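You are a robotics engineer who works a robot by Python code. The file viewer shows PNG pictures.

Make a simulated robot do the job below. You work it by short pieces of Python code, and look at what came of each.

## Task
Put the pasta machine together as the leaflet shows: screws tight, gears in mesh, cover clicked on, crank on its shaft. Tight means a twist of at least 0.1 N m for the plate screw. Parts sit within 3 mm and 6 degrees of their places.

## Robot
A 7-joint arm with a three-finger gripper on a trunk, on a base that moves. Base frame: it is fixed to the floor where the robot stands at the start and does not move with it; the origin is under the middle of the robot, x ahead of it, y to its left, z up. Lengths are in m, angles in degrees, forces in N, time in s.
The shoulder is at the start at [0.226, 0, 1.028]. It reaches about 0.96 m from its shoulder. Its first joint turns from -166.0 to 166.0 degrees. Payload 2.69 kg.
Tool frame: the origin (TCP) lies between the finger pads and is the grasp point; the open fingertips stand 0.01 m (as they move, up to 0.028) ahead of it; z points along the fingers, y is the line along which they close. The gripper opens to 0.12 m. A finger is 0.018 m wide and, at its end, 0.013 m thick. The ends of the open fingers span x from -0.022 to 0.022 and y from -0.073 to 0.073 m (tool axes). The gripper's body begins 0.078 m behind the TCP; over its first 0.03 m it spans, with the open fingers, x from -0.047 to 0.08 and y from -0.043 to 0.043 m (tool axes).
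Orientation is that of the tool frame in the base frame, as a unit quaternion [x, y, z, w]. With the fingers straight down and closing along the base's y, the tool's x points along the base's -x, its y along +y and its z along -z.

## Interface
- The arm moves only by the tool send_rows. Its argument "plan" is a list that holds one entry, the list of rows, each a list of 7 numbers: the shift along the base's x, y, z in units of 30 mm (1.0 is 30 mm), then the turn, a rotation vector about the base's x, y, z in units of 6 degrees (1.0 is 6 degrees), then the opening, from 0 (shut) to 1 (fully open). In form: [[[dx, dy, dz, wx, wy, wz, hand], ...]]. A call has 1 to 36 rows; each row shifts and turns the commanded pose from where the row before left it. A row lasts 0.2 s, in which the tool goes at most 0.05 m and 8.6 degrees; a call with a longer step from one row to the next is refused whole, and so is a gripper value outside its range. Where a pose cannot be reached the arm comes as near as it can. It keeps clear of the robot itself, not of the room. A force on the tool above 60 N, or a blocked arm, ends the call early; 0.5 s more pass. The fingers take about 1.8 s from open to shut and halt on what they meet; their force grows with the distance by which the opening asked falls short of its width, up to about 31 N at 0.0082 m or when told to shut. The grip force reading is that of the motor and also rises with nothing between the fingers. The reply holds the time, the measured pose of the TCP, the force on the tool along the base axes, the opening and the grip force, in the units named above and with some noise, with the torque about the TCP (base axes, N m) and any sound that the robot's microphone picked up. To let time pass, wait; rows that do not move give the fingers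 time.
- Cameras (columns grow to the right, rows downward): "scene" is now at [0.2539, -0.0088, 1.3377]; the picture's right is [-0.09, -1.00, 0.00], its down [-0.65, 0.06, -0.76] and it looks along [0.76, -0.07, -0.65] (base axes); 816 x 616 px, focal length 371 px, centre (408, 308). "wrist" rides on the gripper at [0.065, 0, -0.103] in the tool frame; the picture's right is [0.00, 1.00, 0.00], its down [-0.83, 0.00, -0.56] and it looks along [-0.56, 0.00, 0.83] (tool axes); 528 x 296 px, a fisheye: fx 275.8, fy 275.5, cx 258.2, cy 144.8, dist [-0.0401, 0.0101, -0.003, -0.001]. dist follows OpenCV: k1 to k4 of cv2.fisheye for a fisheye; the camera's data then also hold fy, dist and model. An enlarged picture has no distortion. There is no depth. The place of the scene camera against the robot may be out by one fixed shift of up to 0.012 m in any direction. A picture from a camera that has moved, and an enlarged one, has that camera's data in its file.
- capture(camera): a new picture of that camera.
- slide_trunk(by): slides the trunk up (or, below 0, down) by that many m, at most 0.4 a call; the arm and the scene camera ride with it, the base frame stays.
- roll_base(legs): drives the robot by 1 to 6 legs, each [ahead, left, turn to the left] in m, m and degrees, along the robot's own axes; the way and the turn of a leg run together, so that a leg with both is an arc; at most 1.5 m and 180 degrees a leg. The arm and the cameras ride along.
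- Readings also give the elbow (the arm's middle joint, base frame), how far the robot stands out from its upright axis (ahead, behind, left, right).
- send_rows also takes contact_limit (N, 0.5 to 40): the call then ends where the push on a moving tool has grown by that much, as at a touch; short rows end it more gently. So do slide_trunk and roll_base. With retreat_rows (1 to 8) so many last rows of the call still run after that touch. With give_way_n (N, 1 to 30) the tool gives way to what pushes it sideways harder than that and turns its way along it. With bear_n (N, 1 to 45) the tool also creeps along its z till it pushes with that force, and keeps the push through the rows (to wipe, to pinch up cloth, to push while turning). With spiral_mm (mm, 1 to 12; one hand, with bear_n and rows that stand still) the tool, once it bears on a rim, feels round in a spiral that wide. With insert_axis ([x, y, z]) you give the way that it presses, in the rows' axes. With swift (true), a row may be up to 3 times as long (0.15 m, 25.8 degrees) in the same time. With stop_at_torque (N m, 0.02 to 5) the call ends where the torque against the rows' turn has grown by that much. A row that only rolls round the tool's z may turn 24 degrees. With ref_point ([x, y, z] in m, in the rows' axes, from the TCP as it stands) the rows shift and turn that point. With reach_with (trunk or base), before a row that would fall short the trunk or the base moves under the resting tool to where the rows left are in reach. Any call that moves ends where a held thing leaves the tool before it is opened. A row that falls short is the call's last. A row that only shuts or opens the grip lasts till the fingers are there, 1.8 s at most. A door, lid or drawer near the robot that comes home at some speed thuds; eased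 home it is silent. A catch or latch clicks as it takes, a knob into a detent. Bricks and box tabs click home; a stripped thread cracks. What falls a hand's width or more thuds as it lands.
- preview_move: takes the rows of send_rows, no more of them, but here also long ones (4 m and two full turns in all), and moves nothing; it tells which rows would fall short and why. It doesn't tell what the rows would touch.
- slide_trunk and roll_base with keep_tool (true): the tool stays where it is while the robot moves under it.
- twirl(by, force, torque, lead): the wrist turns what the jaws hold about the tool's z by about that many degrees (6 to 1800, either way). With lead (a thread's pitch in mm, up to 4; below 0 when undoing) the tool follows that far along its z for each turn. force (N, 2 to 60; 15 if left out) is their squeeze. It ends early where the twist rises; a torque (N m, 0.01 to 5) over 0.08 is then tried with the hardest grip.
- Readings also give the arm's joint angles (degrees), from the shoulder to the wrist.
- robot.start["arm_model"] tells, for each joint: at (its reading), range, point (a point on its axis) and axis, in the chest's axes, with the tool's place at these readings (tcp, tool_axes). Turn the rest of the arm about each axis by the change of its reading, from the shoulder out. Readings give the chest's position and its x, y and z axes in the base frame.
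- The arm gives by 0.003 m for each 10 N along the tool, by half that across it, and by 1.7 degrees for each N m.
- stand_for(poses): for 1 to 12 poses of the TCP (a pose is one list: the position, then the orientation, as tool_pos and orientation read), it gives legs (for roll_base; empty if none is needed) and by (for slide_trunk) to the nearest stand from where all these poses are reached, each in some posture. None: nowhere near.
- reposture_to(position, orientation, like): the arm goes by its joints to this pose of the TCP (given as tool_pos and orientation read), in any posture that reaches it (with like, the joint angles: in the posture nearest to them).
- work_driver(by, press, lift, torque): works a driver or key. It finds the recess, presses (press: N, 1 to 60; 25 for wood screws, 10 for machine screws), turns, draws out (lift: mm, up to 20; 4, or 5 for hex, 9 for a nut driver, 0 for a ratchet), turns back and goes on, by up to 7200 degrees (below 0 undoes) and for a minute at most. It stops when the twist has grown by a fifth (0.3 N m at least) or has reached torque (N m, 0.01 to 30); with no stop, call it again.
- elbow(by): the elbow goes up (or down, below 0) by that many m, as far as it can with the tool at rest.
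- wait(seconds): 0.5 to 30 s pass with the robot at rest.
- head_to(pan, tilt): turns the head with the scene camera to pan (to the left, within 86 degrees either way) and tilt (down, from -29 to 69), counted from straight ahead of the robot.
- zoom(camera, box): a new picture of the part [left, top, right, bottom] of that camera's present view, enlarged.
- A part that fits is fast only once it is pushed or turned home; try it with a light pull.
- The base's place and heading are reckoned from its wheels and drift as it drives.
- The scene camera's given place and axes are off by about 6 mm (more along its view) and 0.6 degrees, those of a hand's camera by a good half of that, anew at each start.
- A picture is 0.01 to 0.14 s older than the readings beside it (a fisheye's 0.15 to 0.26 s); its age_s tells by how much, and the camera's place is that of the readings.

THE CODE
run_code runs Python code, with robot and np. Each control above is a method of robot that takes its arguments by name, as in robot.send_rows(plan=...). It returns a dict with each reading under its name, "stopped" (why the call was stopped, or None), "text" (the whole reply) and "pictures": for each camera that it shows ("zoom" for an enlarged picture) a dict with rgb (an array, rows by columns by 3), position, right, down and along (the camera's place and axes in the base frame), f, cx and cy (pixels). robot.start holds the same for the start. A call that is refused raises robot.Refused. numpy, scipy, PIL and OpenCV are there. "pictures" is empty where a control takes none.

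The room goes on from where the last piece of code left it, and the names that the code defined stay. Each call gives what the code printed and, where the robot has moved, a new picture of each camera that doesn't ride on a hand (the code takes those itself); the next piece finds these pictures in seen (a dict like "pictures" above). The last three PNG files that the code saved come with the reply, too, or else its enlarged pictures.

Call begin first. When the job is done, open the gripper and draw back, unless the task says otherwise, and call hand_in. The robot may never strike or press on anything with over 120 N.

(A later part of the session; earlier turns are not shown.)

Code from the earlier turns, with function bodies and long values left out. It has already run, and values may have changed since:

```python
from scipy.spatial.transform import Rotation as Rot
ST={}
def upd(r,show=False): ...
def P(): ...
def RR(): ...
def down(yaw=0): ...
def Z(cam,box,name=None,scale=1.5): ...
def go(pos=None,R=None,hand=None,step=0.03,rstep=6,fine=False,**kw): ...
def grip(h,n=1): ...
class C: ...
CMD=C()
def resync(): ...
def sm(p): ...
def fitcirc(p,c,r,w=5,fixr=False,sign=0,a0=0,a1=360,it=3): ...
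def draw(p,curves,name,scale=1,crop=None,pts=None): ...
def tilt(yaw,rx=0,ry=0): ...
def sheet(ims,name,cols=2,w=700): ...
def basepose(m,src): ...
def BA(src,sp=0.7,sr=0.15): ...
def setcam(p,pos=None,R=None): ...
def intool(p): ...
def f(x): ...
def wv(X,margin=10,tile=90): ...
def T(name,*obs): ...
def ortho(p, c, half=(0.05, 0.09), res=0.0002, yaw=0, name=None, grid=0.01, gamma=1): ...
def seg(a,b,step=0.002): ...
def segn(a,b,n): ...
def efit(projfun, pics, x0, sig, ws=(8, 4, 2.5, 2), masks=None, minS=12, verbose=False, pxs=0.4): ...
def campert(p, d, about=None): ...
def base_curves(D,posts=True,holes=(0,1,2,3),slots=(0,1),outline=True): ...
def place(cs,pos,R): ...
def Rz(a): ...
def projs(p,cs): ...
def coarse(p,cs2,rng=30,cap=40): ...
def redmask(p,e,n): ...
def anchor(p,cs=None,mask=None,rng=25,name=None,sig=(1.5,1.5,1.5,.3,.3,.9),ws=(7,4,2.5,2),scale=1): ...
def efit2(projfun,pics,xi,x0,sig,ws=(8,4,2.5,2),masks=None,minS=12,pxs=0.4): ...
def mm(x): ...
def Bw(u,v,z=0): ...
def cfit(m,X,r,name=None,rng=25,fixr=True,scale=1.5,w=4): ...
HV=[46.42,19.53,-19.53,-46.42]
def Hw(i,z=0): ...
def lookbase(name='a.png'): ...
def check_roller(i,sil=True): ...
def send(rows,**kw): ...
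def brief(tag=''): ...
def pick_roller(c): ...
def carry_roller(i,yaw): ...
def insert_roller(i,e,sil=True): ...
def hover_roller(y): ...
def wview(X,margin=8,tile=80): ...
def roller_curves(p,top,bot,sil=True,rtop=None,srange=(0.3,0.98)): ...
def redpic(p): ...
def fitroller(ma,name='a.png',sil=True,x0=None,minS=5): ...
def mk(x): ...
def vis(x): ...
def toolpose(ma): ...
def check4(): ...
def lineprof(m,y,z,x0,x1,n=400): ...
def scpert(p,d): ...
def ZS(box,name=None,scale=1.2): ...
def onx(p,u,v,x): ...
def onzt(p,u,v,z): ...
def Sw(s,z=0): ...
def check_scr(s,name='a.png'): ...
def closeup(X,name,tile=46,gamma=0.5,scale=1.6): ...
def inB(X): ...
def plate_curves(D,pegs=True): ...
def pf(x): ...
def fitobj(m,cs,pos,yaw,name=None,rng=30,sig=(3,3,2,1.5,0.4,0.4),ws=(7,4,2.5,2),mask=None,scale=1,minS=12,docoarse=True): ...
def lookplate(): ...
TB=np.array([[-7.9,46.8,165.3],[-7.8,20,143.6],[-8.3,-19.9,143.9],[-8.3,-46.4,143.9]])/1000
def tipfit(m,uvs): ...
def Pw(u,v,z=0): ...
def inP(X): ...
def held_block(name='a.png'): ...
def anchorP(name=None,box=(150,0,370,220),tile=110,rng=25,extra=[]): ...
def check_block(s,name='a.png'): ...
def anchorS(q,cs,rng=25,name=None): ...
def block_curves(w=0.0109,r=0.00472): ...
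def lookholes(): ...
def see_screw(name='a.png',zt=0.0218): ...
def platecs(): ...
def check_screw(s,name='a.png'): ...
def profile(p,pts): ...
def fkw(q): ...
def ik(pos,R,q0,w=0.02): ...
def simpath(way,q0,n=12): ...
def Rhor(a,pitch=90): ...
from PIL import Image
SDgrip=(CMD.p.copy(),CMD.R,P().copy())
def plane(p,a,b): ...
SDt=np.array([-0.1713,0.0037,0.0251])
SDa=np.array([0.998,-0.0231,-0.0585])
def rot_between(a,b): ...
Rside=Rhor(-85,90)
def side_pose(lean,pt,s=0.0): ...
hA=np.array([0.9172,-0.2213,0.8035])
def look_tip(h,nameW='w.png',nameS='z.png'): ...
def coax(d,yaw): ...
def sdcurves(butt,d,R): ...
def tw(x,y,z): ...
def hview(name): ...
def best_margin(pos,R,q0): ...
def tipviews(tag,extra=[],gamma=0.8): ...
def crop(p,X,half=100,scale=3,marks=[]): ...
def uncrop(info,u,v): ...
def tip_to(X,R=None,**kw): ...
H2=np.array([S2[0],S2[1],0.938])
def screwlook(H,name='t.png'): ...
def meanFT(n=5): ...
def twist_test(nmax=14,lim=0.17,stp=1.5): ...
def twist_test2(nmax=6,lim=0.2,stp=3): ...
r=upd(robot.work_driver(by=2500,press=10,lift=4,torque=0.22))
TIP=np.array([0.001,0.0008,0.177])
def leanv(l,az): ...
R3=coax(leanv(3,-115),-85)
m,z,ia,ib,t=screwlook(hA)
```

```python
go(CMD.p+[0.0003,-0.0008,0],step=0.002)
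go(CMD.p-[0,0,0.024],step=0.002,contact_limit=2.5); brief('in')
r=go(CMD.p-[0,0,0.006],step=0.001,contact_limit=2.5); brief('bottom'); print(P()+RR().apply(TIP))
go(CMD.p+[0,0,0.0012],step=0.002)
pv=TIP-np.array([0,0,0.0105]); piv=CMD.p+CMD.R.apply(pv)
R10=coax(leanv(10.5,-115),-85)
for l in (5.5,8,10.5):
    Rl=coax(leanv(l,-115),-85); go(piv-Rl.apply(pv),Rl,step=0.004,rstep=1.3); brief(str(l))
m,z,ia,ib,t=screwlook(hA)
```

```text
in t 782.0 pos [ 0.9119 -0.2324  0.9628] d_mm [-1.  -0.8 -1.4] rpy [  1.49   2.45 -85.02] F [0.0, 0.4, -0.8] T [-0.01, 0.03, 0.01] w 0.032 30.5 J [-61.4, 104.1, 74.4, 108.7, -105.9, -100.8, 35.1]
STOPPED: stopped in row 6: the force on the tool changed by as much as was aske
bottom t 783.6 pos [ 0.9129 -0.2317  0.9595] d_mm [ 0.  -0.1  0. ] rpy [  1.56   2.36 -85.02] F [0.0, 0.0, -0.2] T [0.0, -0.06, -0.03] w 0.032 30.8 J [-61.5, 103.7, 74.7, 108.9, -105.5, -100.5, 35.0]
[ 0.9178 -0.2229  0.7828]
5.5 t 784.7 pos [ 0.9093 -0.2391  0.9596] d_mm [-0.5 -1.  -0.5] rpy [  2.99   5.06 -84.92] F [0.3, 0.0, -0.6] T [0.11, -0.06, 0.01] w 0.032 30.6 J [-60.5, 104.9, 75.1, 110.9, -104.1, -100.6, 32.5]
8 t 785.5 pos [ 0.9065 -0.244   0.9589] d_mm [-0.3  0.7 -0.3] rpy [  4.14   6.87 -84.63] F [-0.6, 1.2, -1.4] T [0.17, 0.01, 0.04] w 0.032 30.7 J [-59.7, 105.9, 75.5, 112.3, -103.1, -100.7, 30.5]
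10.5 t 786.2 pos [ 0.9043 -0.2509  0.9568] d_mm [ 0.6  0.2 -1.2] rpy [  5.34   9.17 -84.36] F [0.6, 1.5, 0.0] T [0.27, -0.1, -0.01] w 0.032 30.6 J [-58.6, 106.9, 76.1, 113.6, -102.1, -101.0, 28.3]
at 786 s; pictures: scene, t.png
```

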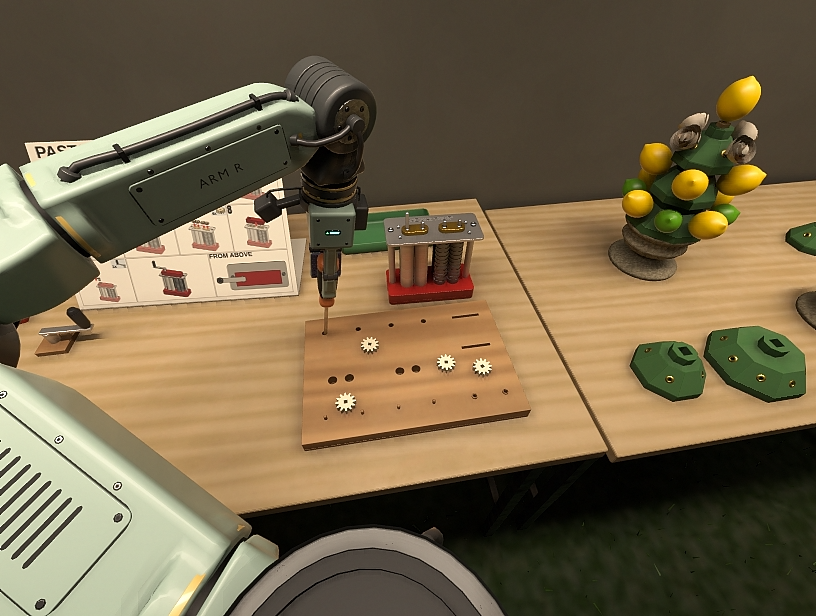

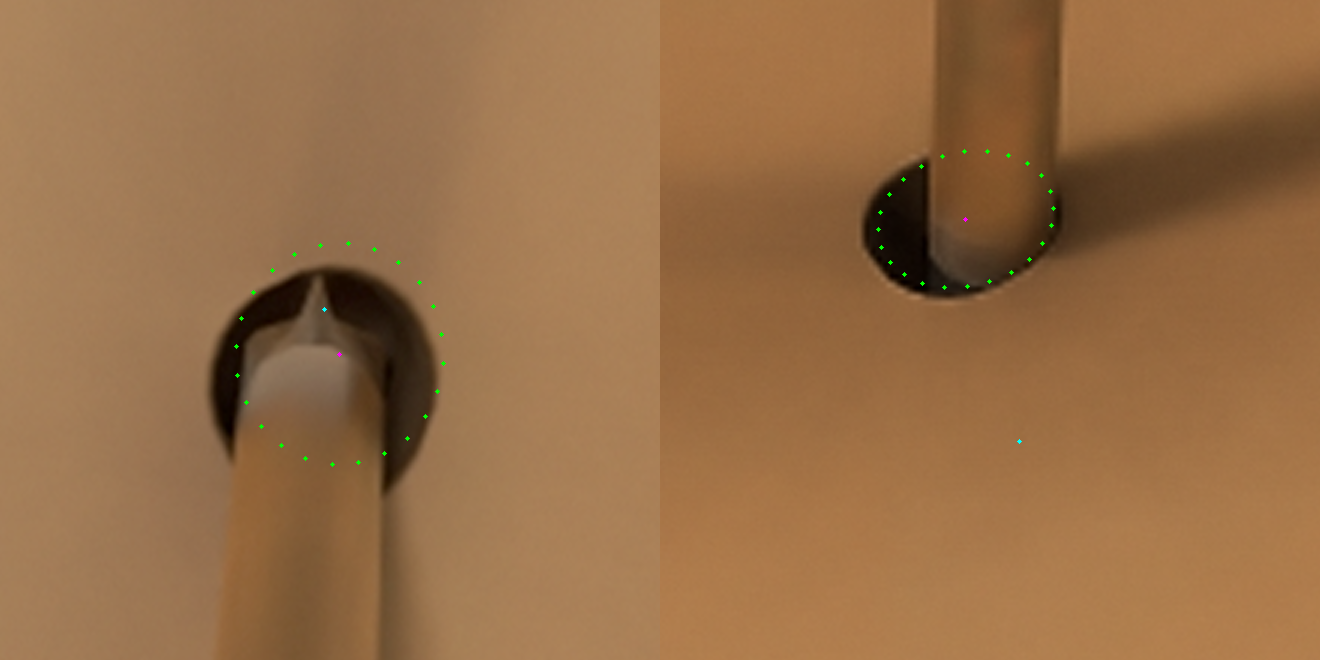

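```python
grip(0.30,3); brief('o36')
w1=robot.capture(camera='wrist')['pictures']['wrist']
grip(0.36,3); grip(0.5,3); brief('o60')
w=robot.capture(camera='wrist')['pictures']['wrist']
Image.fromarray(np.vstack([w1['rgb'],w['rgb']])).resize((792,888)).save('w.png')
mh=hview('wg2.png'); Cfree=(CMD.p.copy(),CMD.R)
```

```text
NOTE: ['mean force: [0.19, 0.41, 0.02]']
o36 t 787.1 pos [ 0.9042 -0.252   0.9583] d_mm [ 0.5 -0.9  0.3] rpy [  5.24   9.09 -84.46] F [-0.6, -0.1, 0.4] T [0.03, 0.01, 0.0] w 0.0362 0.0 J [-58.5, 106.9, 76.1, 113.7, -102.1, -100.9, 28.2]
  NOTE: ['mean force: [-0.13, 0.13, -0.08]']
  NOTE: ['mean force: [0.09, -0.16, -0.05]']
o60 t 789.3 pos [ 0.9042 -0.252   0.9583] d_mm [ 0.5 -0.9  0.3] rpy [  5.24   9.09 -84.46] F [-1.2, -0.6, -0.8] T [0.02, 0.01, 0.02] w 0.06 0.1 J [-58.5, 106.9, 76.1, 113.7, -102.1, -100.9, 28.2]
at 789 s; pictures: scene, w.png, wg2.png
```

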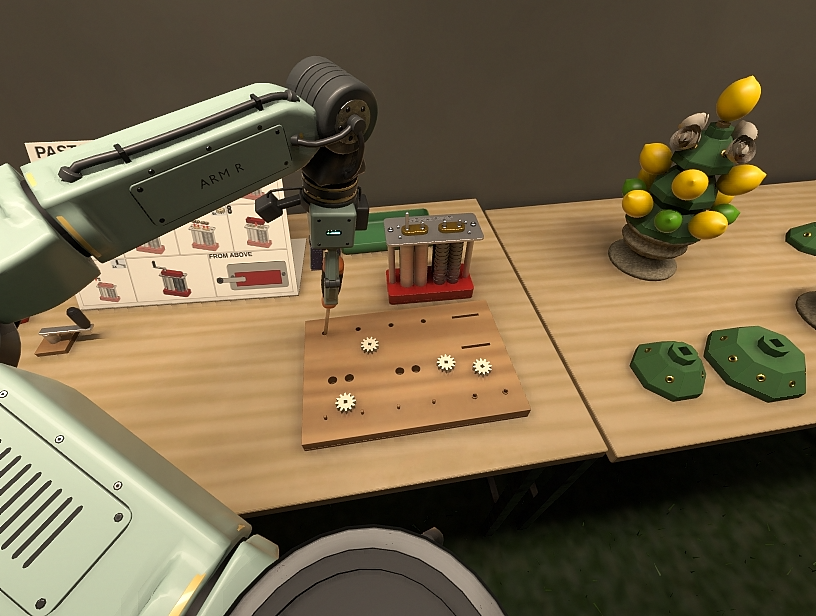

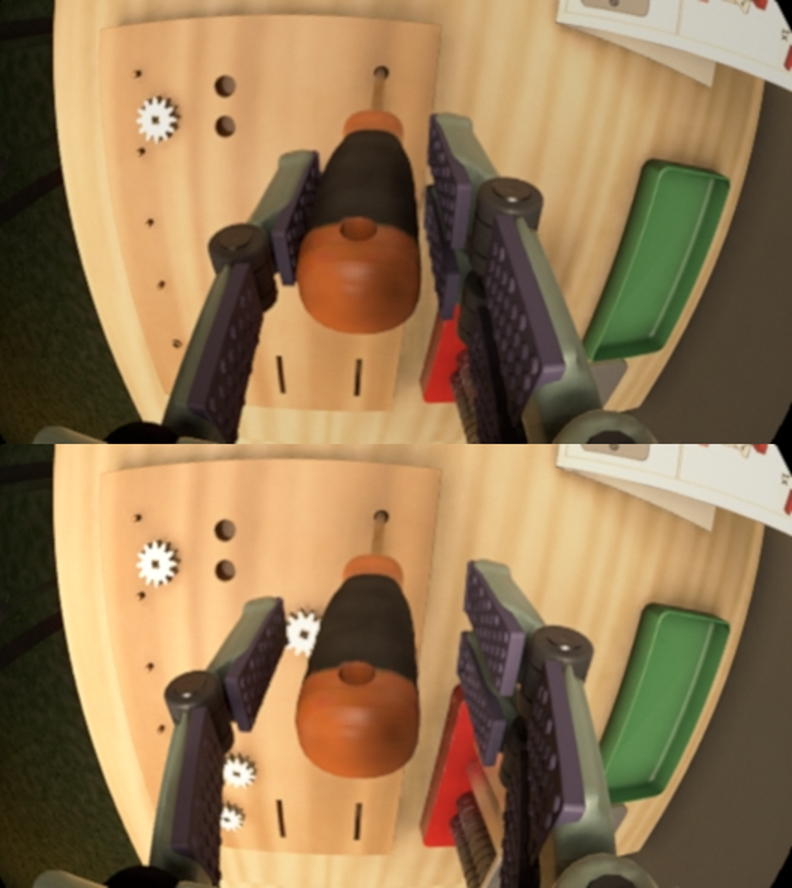

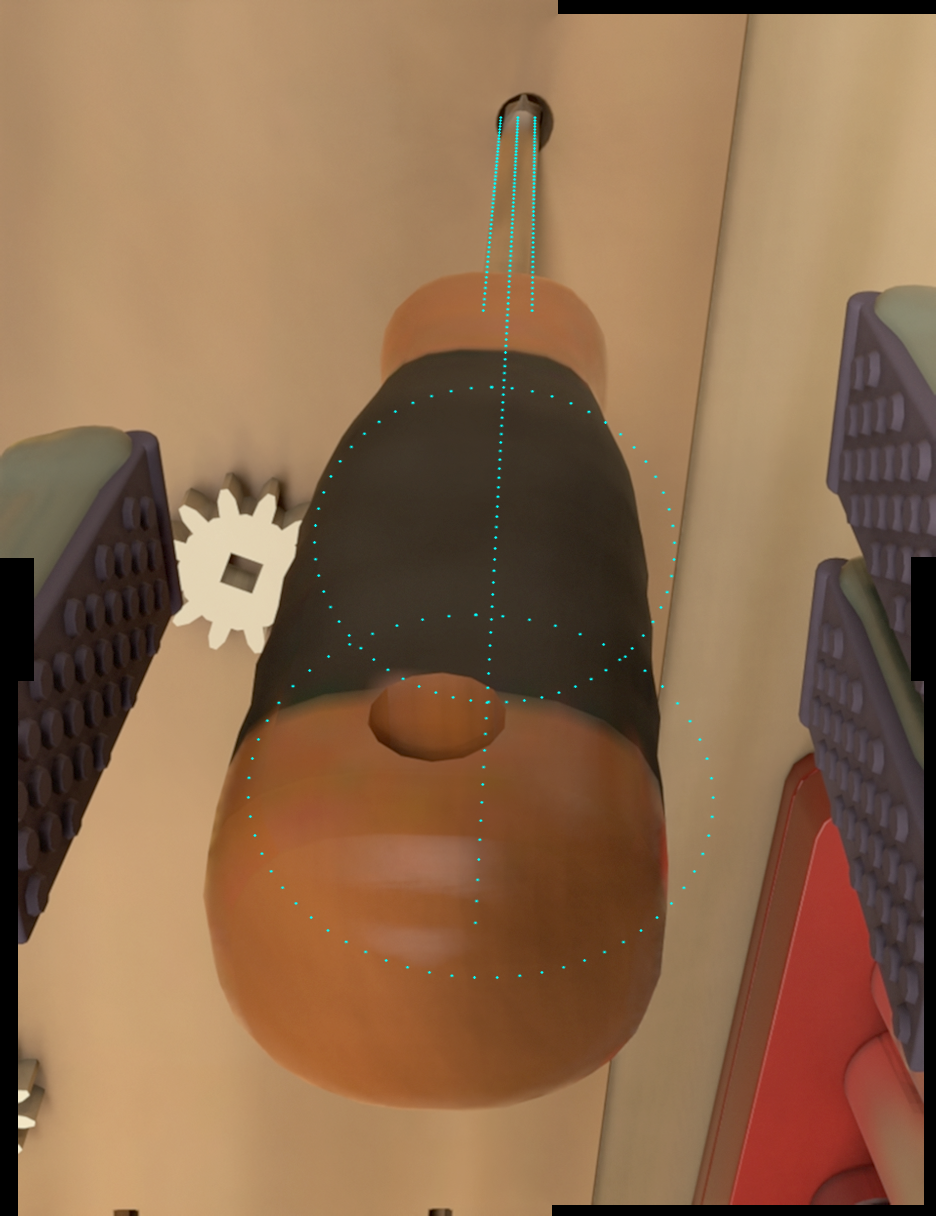

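```python
grip(0.6)
go(CMD.p-CMD.R.apply([0,0,0.085]),step=0.015); brief('up')
go([0.87,-0.17,1.06],down(-20),rstep=7); brief('a')
go([0.85,-0.10,1.06],down(95),rstep=7); brief('b')
go([0.86,-0.11,1.04],Rhor(-85,45),rstep=5); brief('c'); print(ST['elbow'])
d0=leanv(13,-117); tipS=hA+np.array([d0[0],d0[1],0])/np.hypot(d0[0],d0[1])*0.0016-d0*0.0205/d0[2]
Rs=rot_between(Rside.apply(SDa),d0)*Rside; ps=tipS-Rs.apply(SDt); print(ps,Rs.apply([0,0,1]))
go(ps+Rs.apply([0.03,0,-0.085]),Rs,rstep=5,step=0.02); brief('d'); print(ST['elbow'])
butt=tipS+0.205*d0
mw=closeup([butt+[0,0,0.02],hA,butt+[0.03,0,0],butt-[0.03,0,0]],'w0.png',tile=90,gamma=0.8,scale=1.0)
draw(mw,sdcurves(butt,d0,coax(d0,0)),'w.png',scale=1)
zs=ZS([270,240,410,345],'z0.png'); draw(zs,sdcurves(butt,d0,coax(d0,0)),'z.png',scale=1.2)
```

```text
NOTE: ['mean force: [-0.32, -0.26, 0.08]']
up t 791.7 pos [ 0.899  -0.2638  1.0409] d_mm [ 1.8  1.4 -0.7] rpy [  5.24   9.09 -84.46] F [-0.4, 1.2, -0.2] T [0.02, 0.0, -0.02] w 0.0719 0.0 J [-56.6, 113.1, 68.7, 107.1, -109.6, -107.2, 29.6]
a t 794.1 pos [ 0.8709 -0.1717  1.0573] d_mm [ 0.9 -1.7 -2.7] rpy [  0.09   0.13 -19.92] F [0.8, 0.2, -1.1] T [0.0, 0.02, -0.01] w 0.0719 0.1 J [-74.4, 115.8, 68.5, 104.3, -120.9, -102.4, -18.0]
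b t 797.9 pos [ 0.8483 -0.1016  1.0595] d_mm [-1.7 -1.6 -0.5] rpy [-0.08  0.08 94.78] F [-1.0, 0.0, -0.5] T [0.03, -0.03, -0.01] w 0.0719 0.0 J [-82.6, 113.2, 67.0, 103.2, -118.9, -104.9, -123.8]
c t 800.2 pos [ 0.8594 -0.1114  1.0398] d_mm [-0.6 -1.4 -0.2] rpy [-0.09 44.93 94.87] F [0.4, -0.3, 0.3] T [0.01, -0.03, 0.03] w 0.0719 0.1 J [-85.3, 89.6, 63.7, 95.2, -135.7, -98.4, -118.7]
[0.5205, 0.0752, 1.0472]
[ 0.8993 -0.2384  0.9539] [ 0.1048 -0.9633 -0.2472]
d t 801.9 pos [ 0.8863 -0.1673  1.0016] d_mm [-0.5 -3.  -2.1] rpy [-30.18  73.39  64.92] F [-0.2, 0.9, -0.3] T [0.01, -0.04, 0.0] w 0.0719 0.1 J [-83.1, 68.5, 64.5, 97.9, -142.1, -87.0, -109.8]
[0.5344, 0.0548, 0.9082]
at 802 s; pictures: scene, w.png, z0.png, z.png
```

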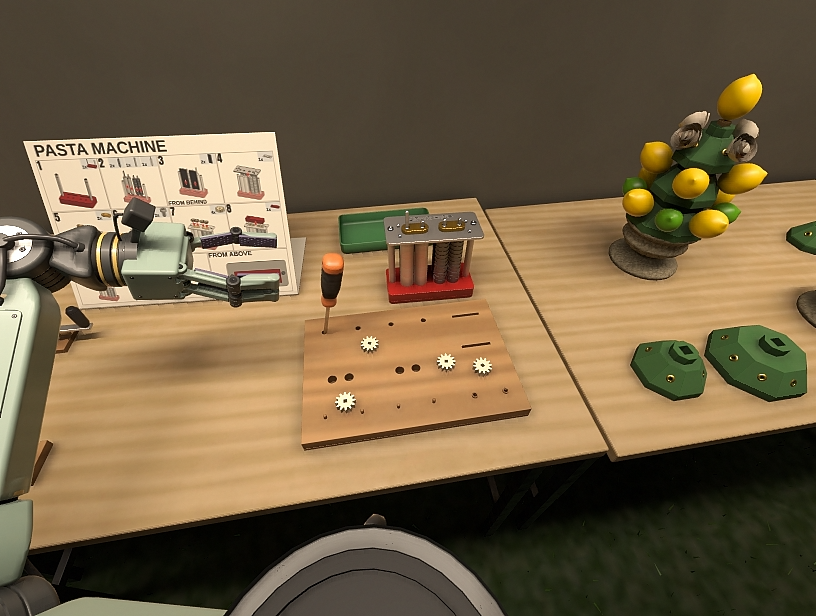

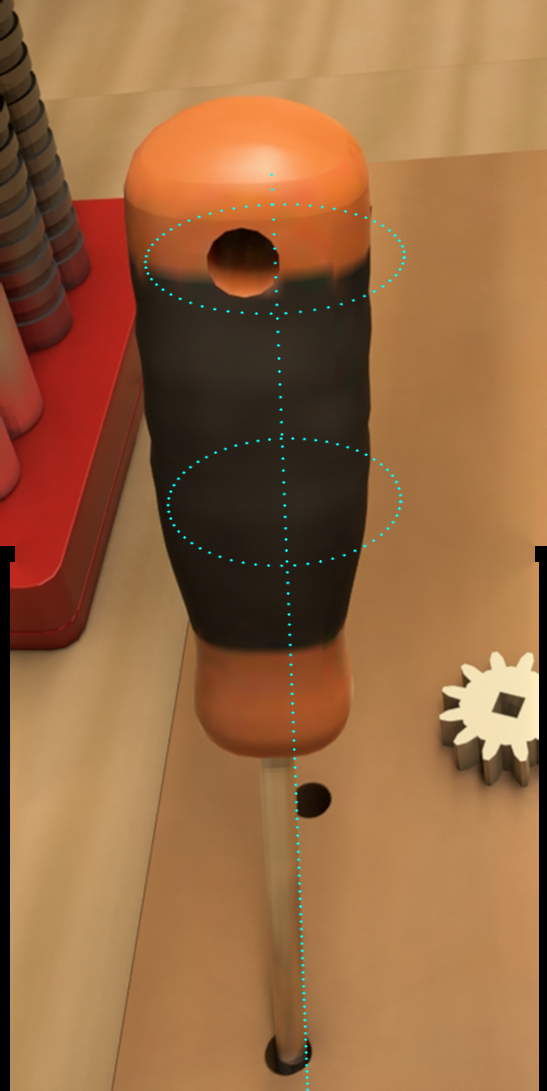

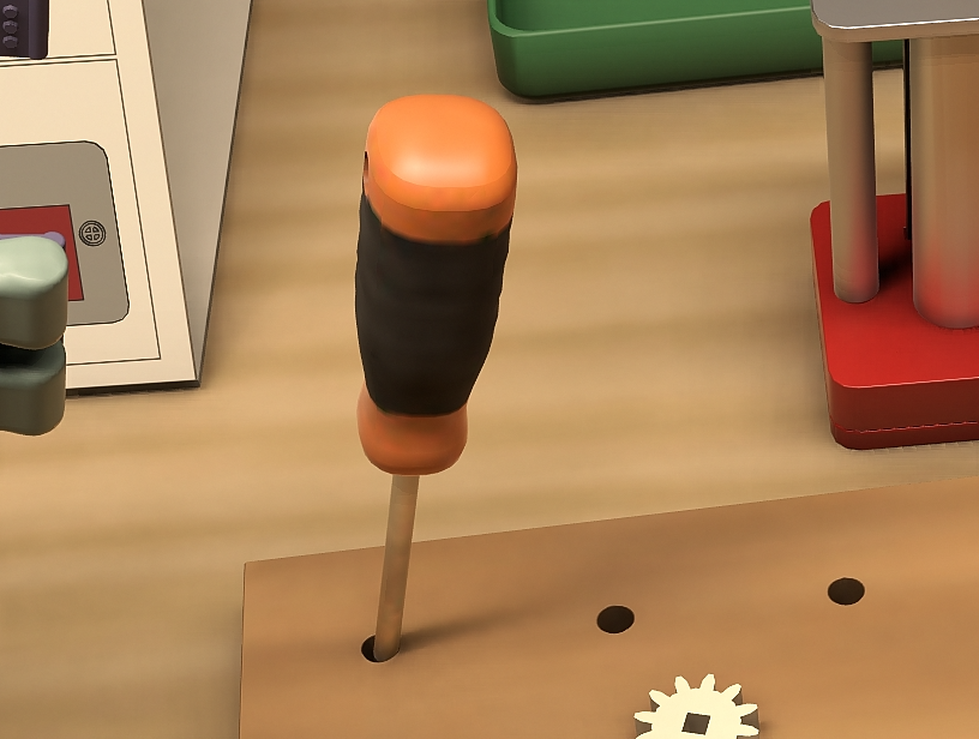

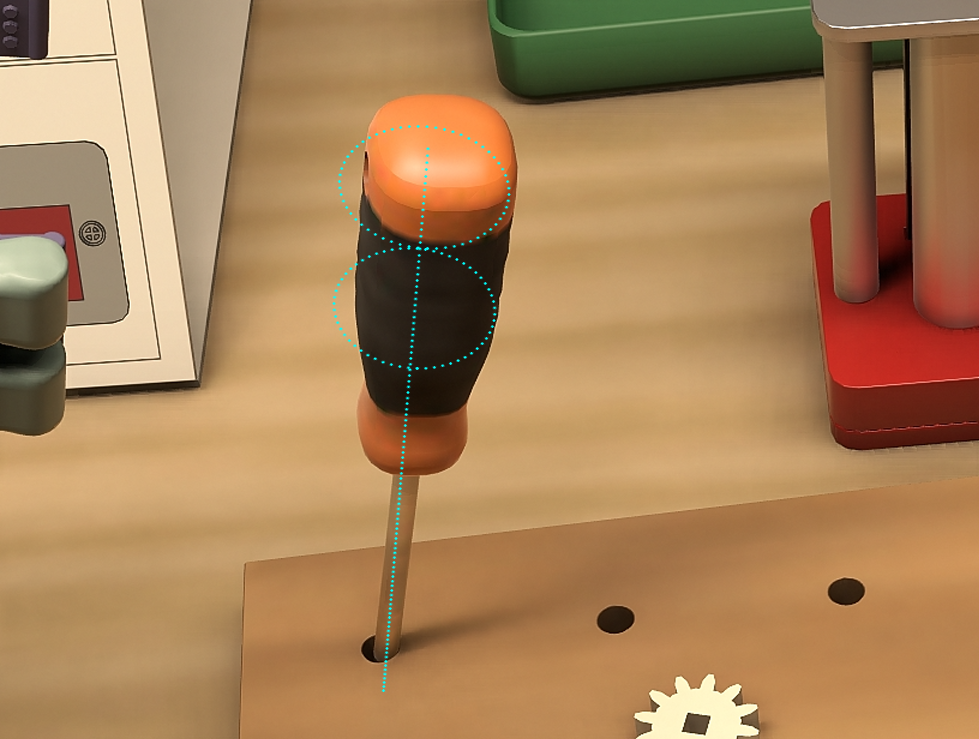

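```python
pg=ps+Rs.apply([0.002,-0.0035,0.0025])
go(pg+Rs.apply([0,0,-0.06]),step=0.015)
go(pg,step=0.008,contact_limit=3); brief('at'); print(ST['elbow'])
grip(0.42)
w=robot.capture(camera='wrist')['pictures']['wrist']
Image.fromarray(w['rgb']).resize((1056,592)).save('w.png')
zs=ZS([270,240,410,345],'z.png')
```

```text
at t 805.7 pos [ 0.9018 -0.2429  0.9548] d_mm [-0.9 -1.8 -0.9] rpy [-29.64  73.26  65.28] F [0.4, 0.2, -1.1] T [0.0, 0.0, 0.02] w 0.0719 0.1 J [-80.8, 63.6, 70.7, 105.2, -135.4, -77.6, -110.3]
[0.5444, 0.0393, 0.881]
  NOTE: ['mean force: [0.05, 0.05, 0.02]']
at 807 s; pictures: scene, w.png, z.png
```

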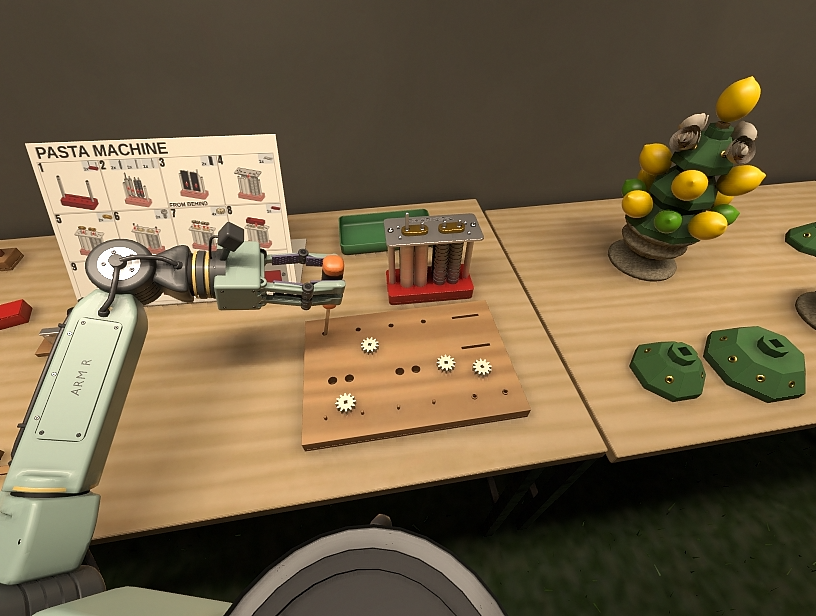

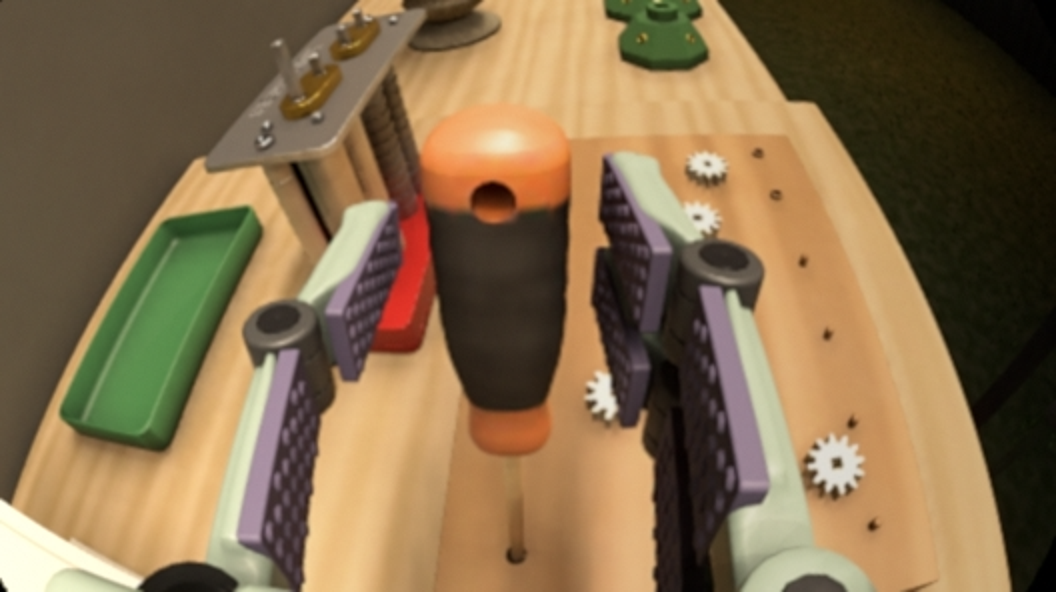

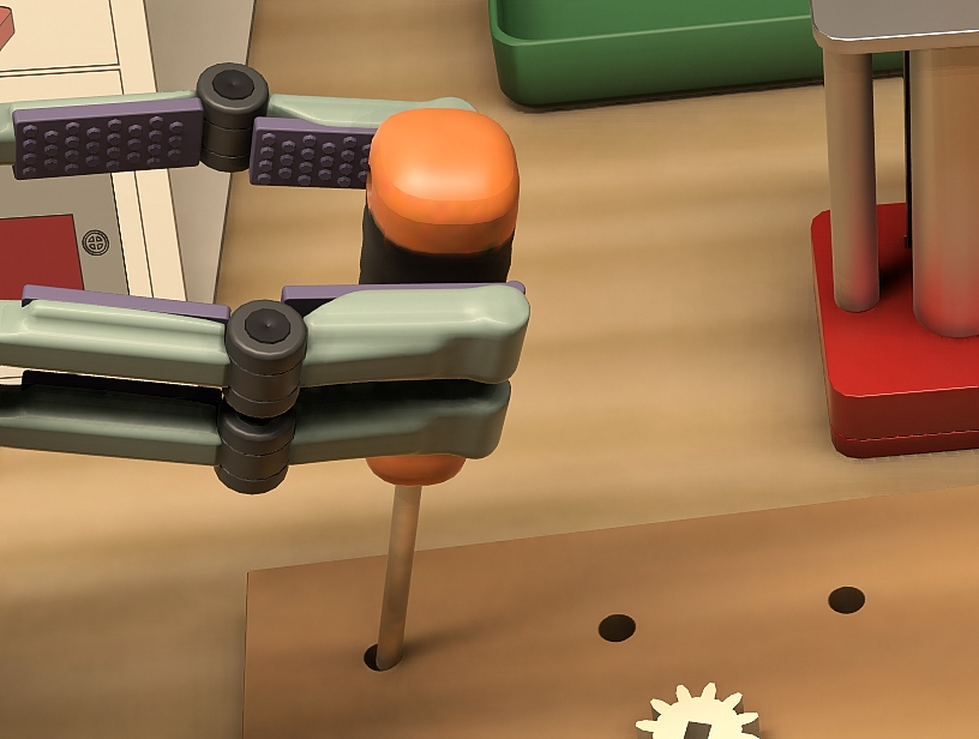

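```python
grip(0.31); grip(0.15,2); brief('closed')
go(CMD.p+0.014*d0,step=0.002,contact_limit=6); brief('out1')
go(CMD.p+0.035*d0,step=0.005,contact_limit=6); brief('out2')
w=robot.capture(camera='wrist')['pictures']['wrist']
Image.fromarray(w['rgb']).resize((1056,592)).save('w0.png')
```

```text
NOTE: ['mean force: [-0.05, 0.03, 0.21]']
  NOTE: ['mean force: [-0.22, 0.15, 0.1]']
closed t 808.3 pos [ 0.9019 -0.2429  0.9547] d_mm [-0.8 -1.8 -1. ] rpy [-29.88  73.36  65.16] F [0.1, 0.9, 0.0] T [0.02, 0.0, -0.01] w 0.0323 31.1 J [-80.8, 63.6, 70.7, 105.2, -135.4, -77.6, -110.3]
out1 t 810.0 pos [ 0.8997 -0.2444  0.9676] d_mm [-1.6 -0.5 -1.8] rpy [-29.76  73.18  65.23] F [-0.5, -0.6, -1.3] T [0.02, -0.04, -0.03] w 0.0323 31.2 J [-80.5, 64.5, 69.6, 105.7, -136.0, -77.4, -111.6]
out2 t 811.8 pos [ 0.8981 -0.2536  1.0018] d_mm [ 0.4 -2.7 -1.7] rpy [-29.52  73.16  65.52] F [-1.0, 0.2, -1.3] T [0.0, 0.01, 0.0] w 0.0323 31.0 J [-79.1, 67.0, 66.6, 107.0, -137.6, -76.2, -115.4]
at 812 s; pictures: scene, w0.png
```

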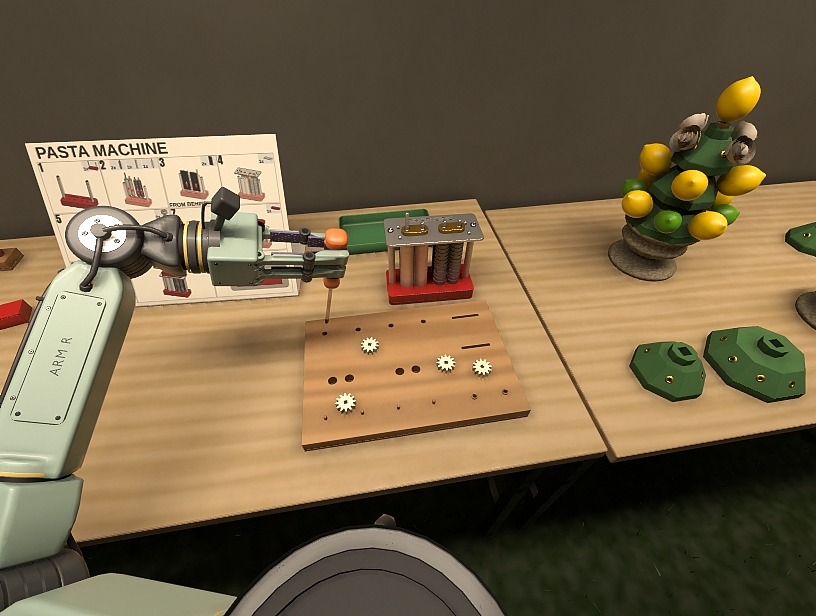

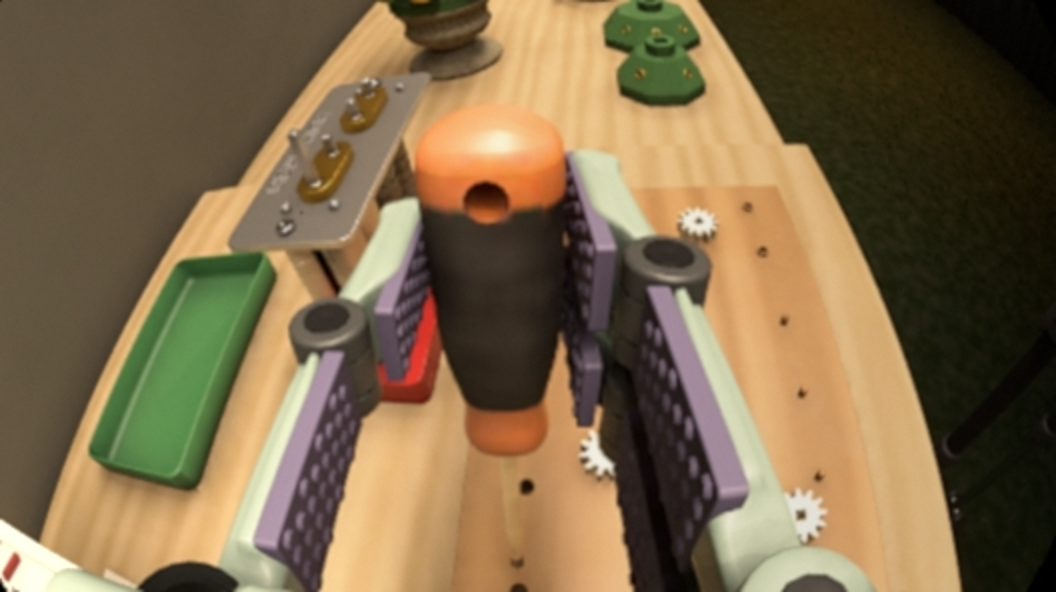

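```python
go([0.86,-0.18,1.03],Rhor(-85,45),rstep=5); brief('a')
go([0.82,-0.1,1.02],down(95),rstep=6); brief('b')
go([0.80,-0.05,1.02],down(20),rstep=7)
go([0.78,0.0,1.00],down(-78.1),rstep=7); brief('c')
g=SDgrip[0]
go([g[0],g[1],0.825],step=0.025); brief('low')
r=go([g[0],g[1],0.803],step=0.0015,contact_limit=2.5); brief('touch')
w=robot.capture(camera='wrist')['pictures']['wrist']
Image.fromarray(w['rgb']).resize((1056,592)).save('w0.png')
```

```text
a t 813.6 pos [ 0.86   -0.1808  1.0288] d_mm [-0.  -0.8 -1.2] rpy [-0.1  44.78 94.87] F [0.6, -0.1, -0.9] T [-0.01, -0.01, 0.0] w 0.0323 30.9 J [-83.9, 89.9, 64.6, 104.6, -135.7, -90.3, -125.6]
b t 815.6 pos [ 0.8204 -0.1028  1.0177] d_mm [ 0.4 -2.8 -2.3] rpy [-0.17 -0.16 94.78] F [0.4, -0.5, 0.5] T [-0.05, -0.03, 0.02] w 0.0323 31.4 J [-87.6, 109.5, 67.1, 112.5, -117.1, -102.2, -126.3]
c t 821.7 pos [ 0.7812 -0.0036  0.999 ] d_mm [ 1.2 -3.6 -1. ] rpy [  0.09   0.07 -78.3 ] F [0.0, -0.7, -0.7] T [0.08, -0.03, -0.01] w 0.0323 31.2 J [-99.1, 105.6, 69.2, 110.5, -112.3, -103.1, 61.8]
low t 823.7 pos [0.7695 0.0331 0.8233] d_mm [-0.  -1.5 -1.7] rpy [  0.09   0.07 -78.23] F [-0.4, -0.4, -0.6] T [0.05, 0.02, -0.03] w 0.0323 30.3 J [-103.5, 91.3, 87.7, 116.6, -92.1, -91.5, 65.3]
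STOPPED: stopped in row 13: the force on the tool changed by as much as was ask
touch t 826.7 pos [0.7694 0.0331 0.8131] d_mm [-0.1 -1.5  0. ] rpy [  0.09   0.07 -78.23] F [0.3, 0.5, -0.4] T [0.08, -0.03, -0.04] w 0.0323 30.7 J [-103.3, 90.2, 88.7, 116.5, -90.6, -91.0, 65.3]
at 827 s; pictures: scene, w0.png
```

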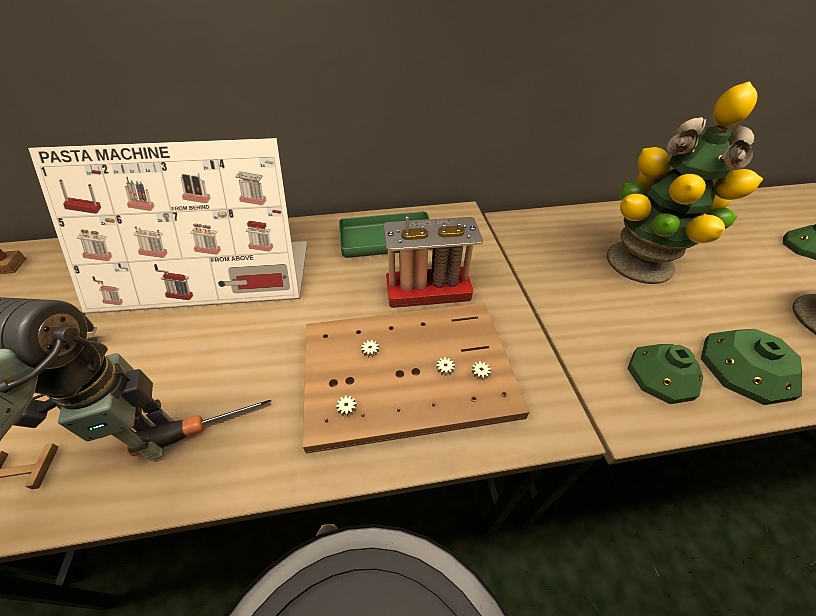

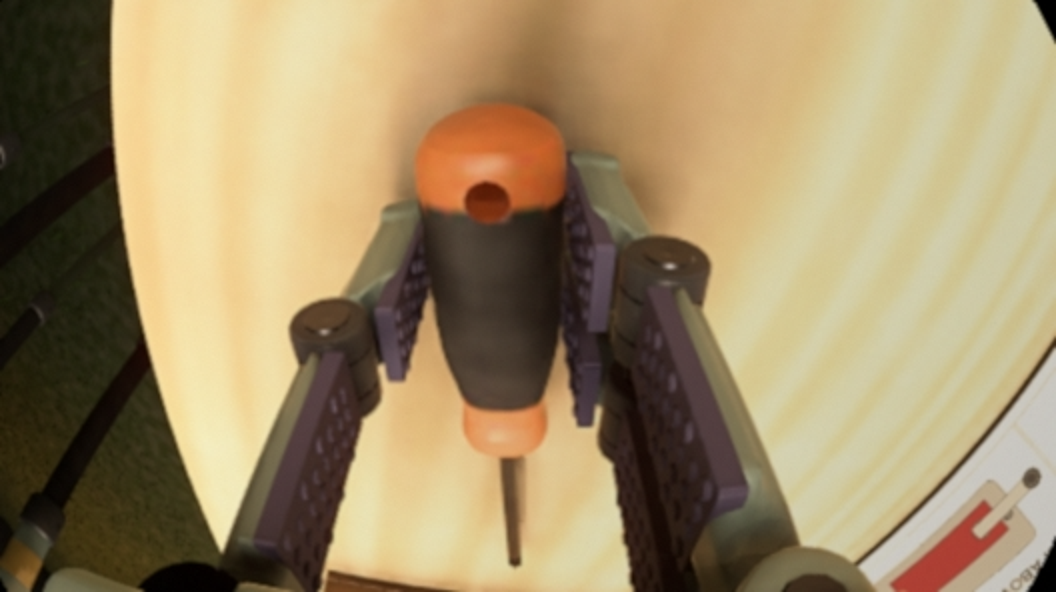

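```python
go(CMD.p-[0,0,0.0012],step=0.002); brief('dn')
grip(0.31,2); grip(0.45,2); brief('open')
go(CMD.p+[0,0,0.06],step=0.015); brief('up')
w=robot.capture(camera='wrist')['pictures']['wrist']
Image.fromarray(w['rgb']).resize((1056,592)).save('w0.png')
print(ST['chest position'],ST['trunk travel left (down, up)'],ST['robot x, y, heading'])
```

```text
dn t 827.7 pos [0.7695 0.0328 0.8109] d_mm [-0.  -1.8 -1. ] rpy [  0.16  -0.02 -78.07] F [-0.6, 0.1, 3.4] T [0.01, 0.07, -0.02] w 0.0323 30.4 J [-103.5, 90.0, 88.8, 116.5, -90.4, -90.9, 65.4]
  NOTE: ['mean force: [0.15, 0.28, 0.66]']
  NOTE: ['mean force: [-0.12, 0.12, -0.17]']
open t 829.3 pos [0.77   0.0319 0.8099] d_mm [ 0.5 -2.7 -2. ] rpy [  0.     0.   -78.07] F [-0.4, 0.0, -0.5] T [0.0, 0.0, -0.01] w 0.0538 0.1 J [-103.5, 89.8, 89.0, 116.6, -90.2, -90.8, 65.4]
up t 831.2 pos [0.7697 0.0343 0.8697] d_mm [ 0.2 -0.3 -2.2] rpy [  0.     0.   -78.07] F [1.0, -0.3, 0.6] T [0.01, 0.04, 0.01] w 0.0538 0.1 J [-103.1, 93.2, 81.9, 115.4, -96.3, -95.8, 65.6]
[0.3608, -0.2811, 1.0389] [-0.608, 0.005] [0.2384, -0.2815, 0.2]
at 831 s; pictures: scene, w0.png
```

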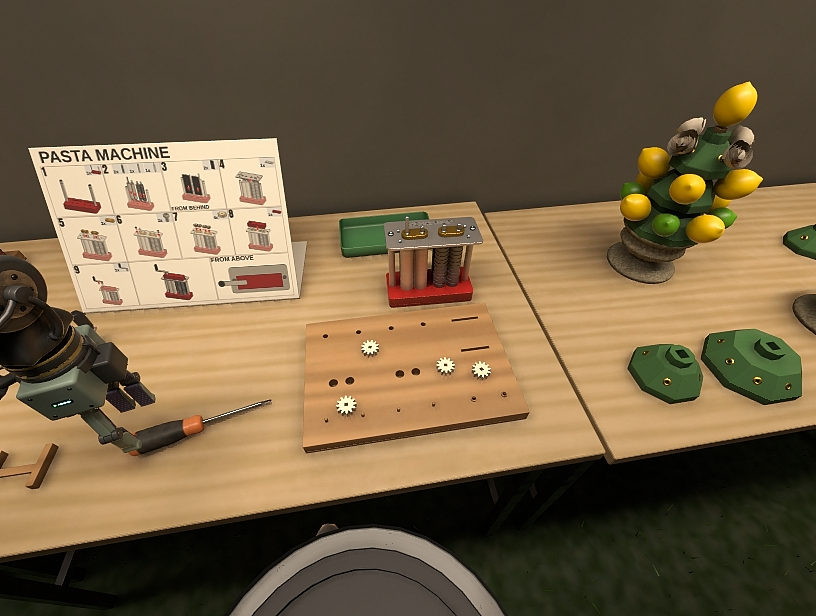

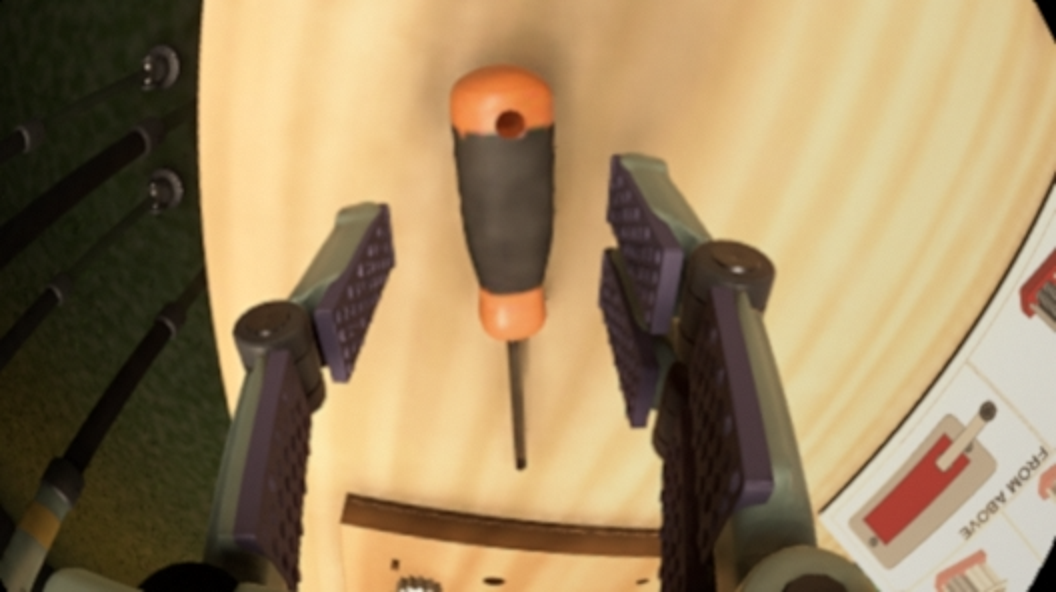

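```python
a=Z('scene',[170,205,290,300],'l1.png',scale=1.5)
b=Z('scene',[70,255,200,310],'l2.png',scale=1.5)
go([0.80,-0.05,1.0],down(-40),rstep=7)
go([0.95,-0.40,1.03],down(-2.3),rstep=7)
go([1.0,-0.433,1.01],hand=0.5); brief('over')
print(HV,TB)
mo=wv([Hw(0)+[0,0.02,0] if False else Pw(-30,65,0),Pw(-30,-65,0),Pw(15,65,0),Pw(15,-65,0),Pw(-8,46,45)],margin=3,tile=60)
Image.fromarray(mo['rgb']).save('w.png'); print(mo['rgb'].shape)
```

```text
over t 837.0 pos [ 1.002  -0.434   1.0077] d_mm [ 2.  -1.  -2.3] rpy [-0.12  0.11 -2.18] F [-0.2, -0.7, 0.2] T [0.02, 0.05, 0.0] w 0.0601 0.1 J [-26.4, 112.7, 84.9, 78.9, -111.8, -98.9, -52.7]
[46.42, 19.53, -19.53, -46.42] [[-0.0079  0.0468  0.1653]
 [-0.0078  0.02    0.1436]
 [-0.0083 -0.0199  0.1439]
 [-0.0083 -0.0464  0.1439]]
(594, 1536, 3)
at 837 s; pictures: scene, l1.png, l2.png, w.png
```

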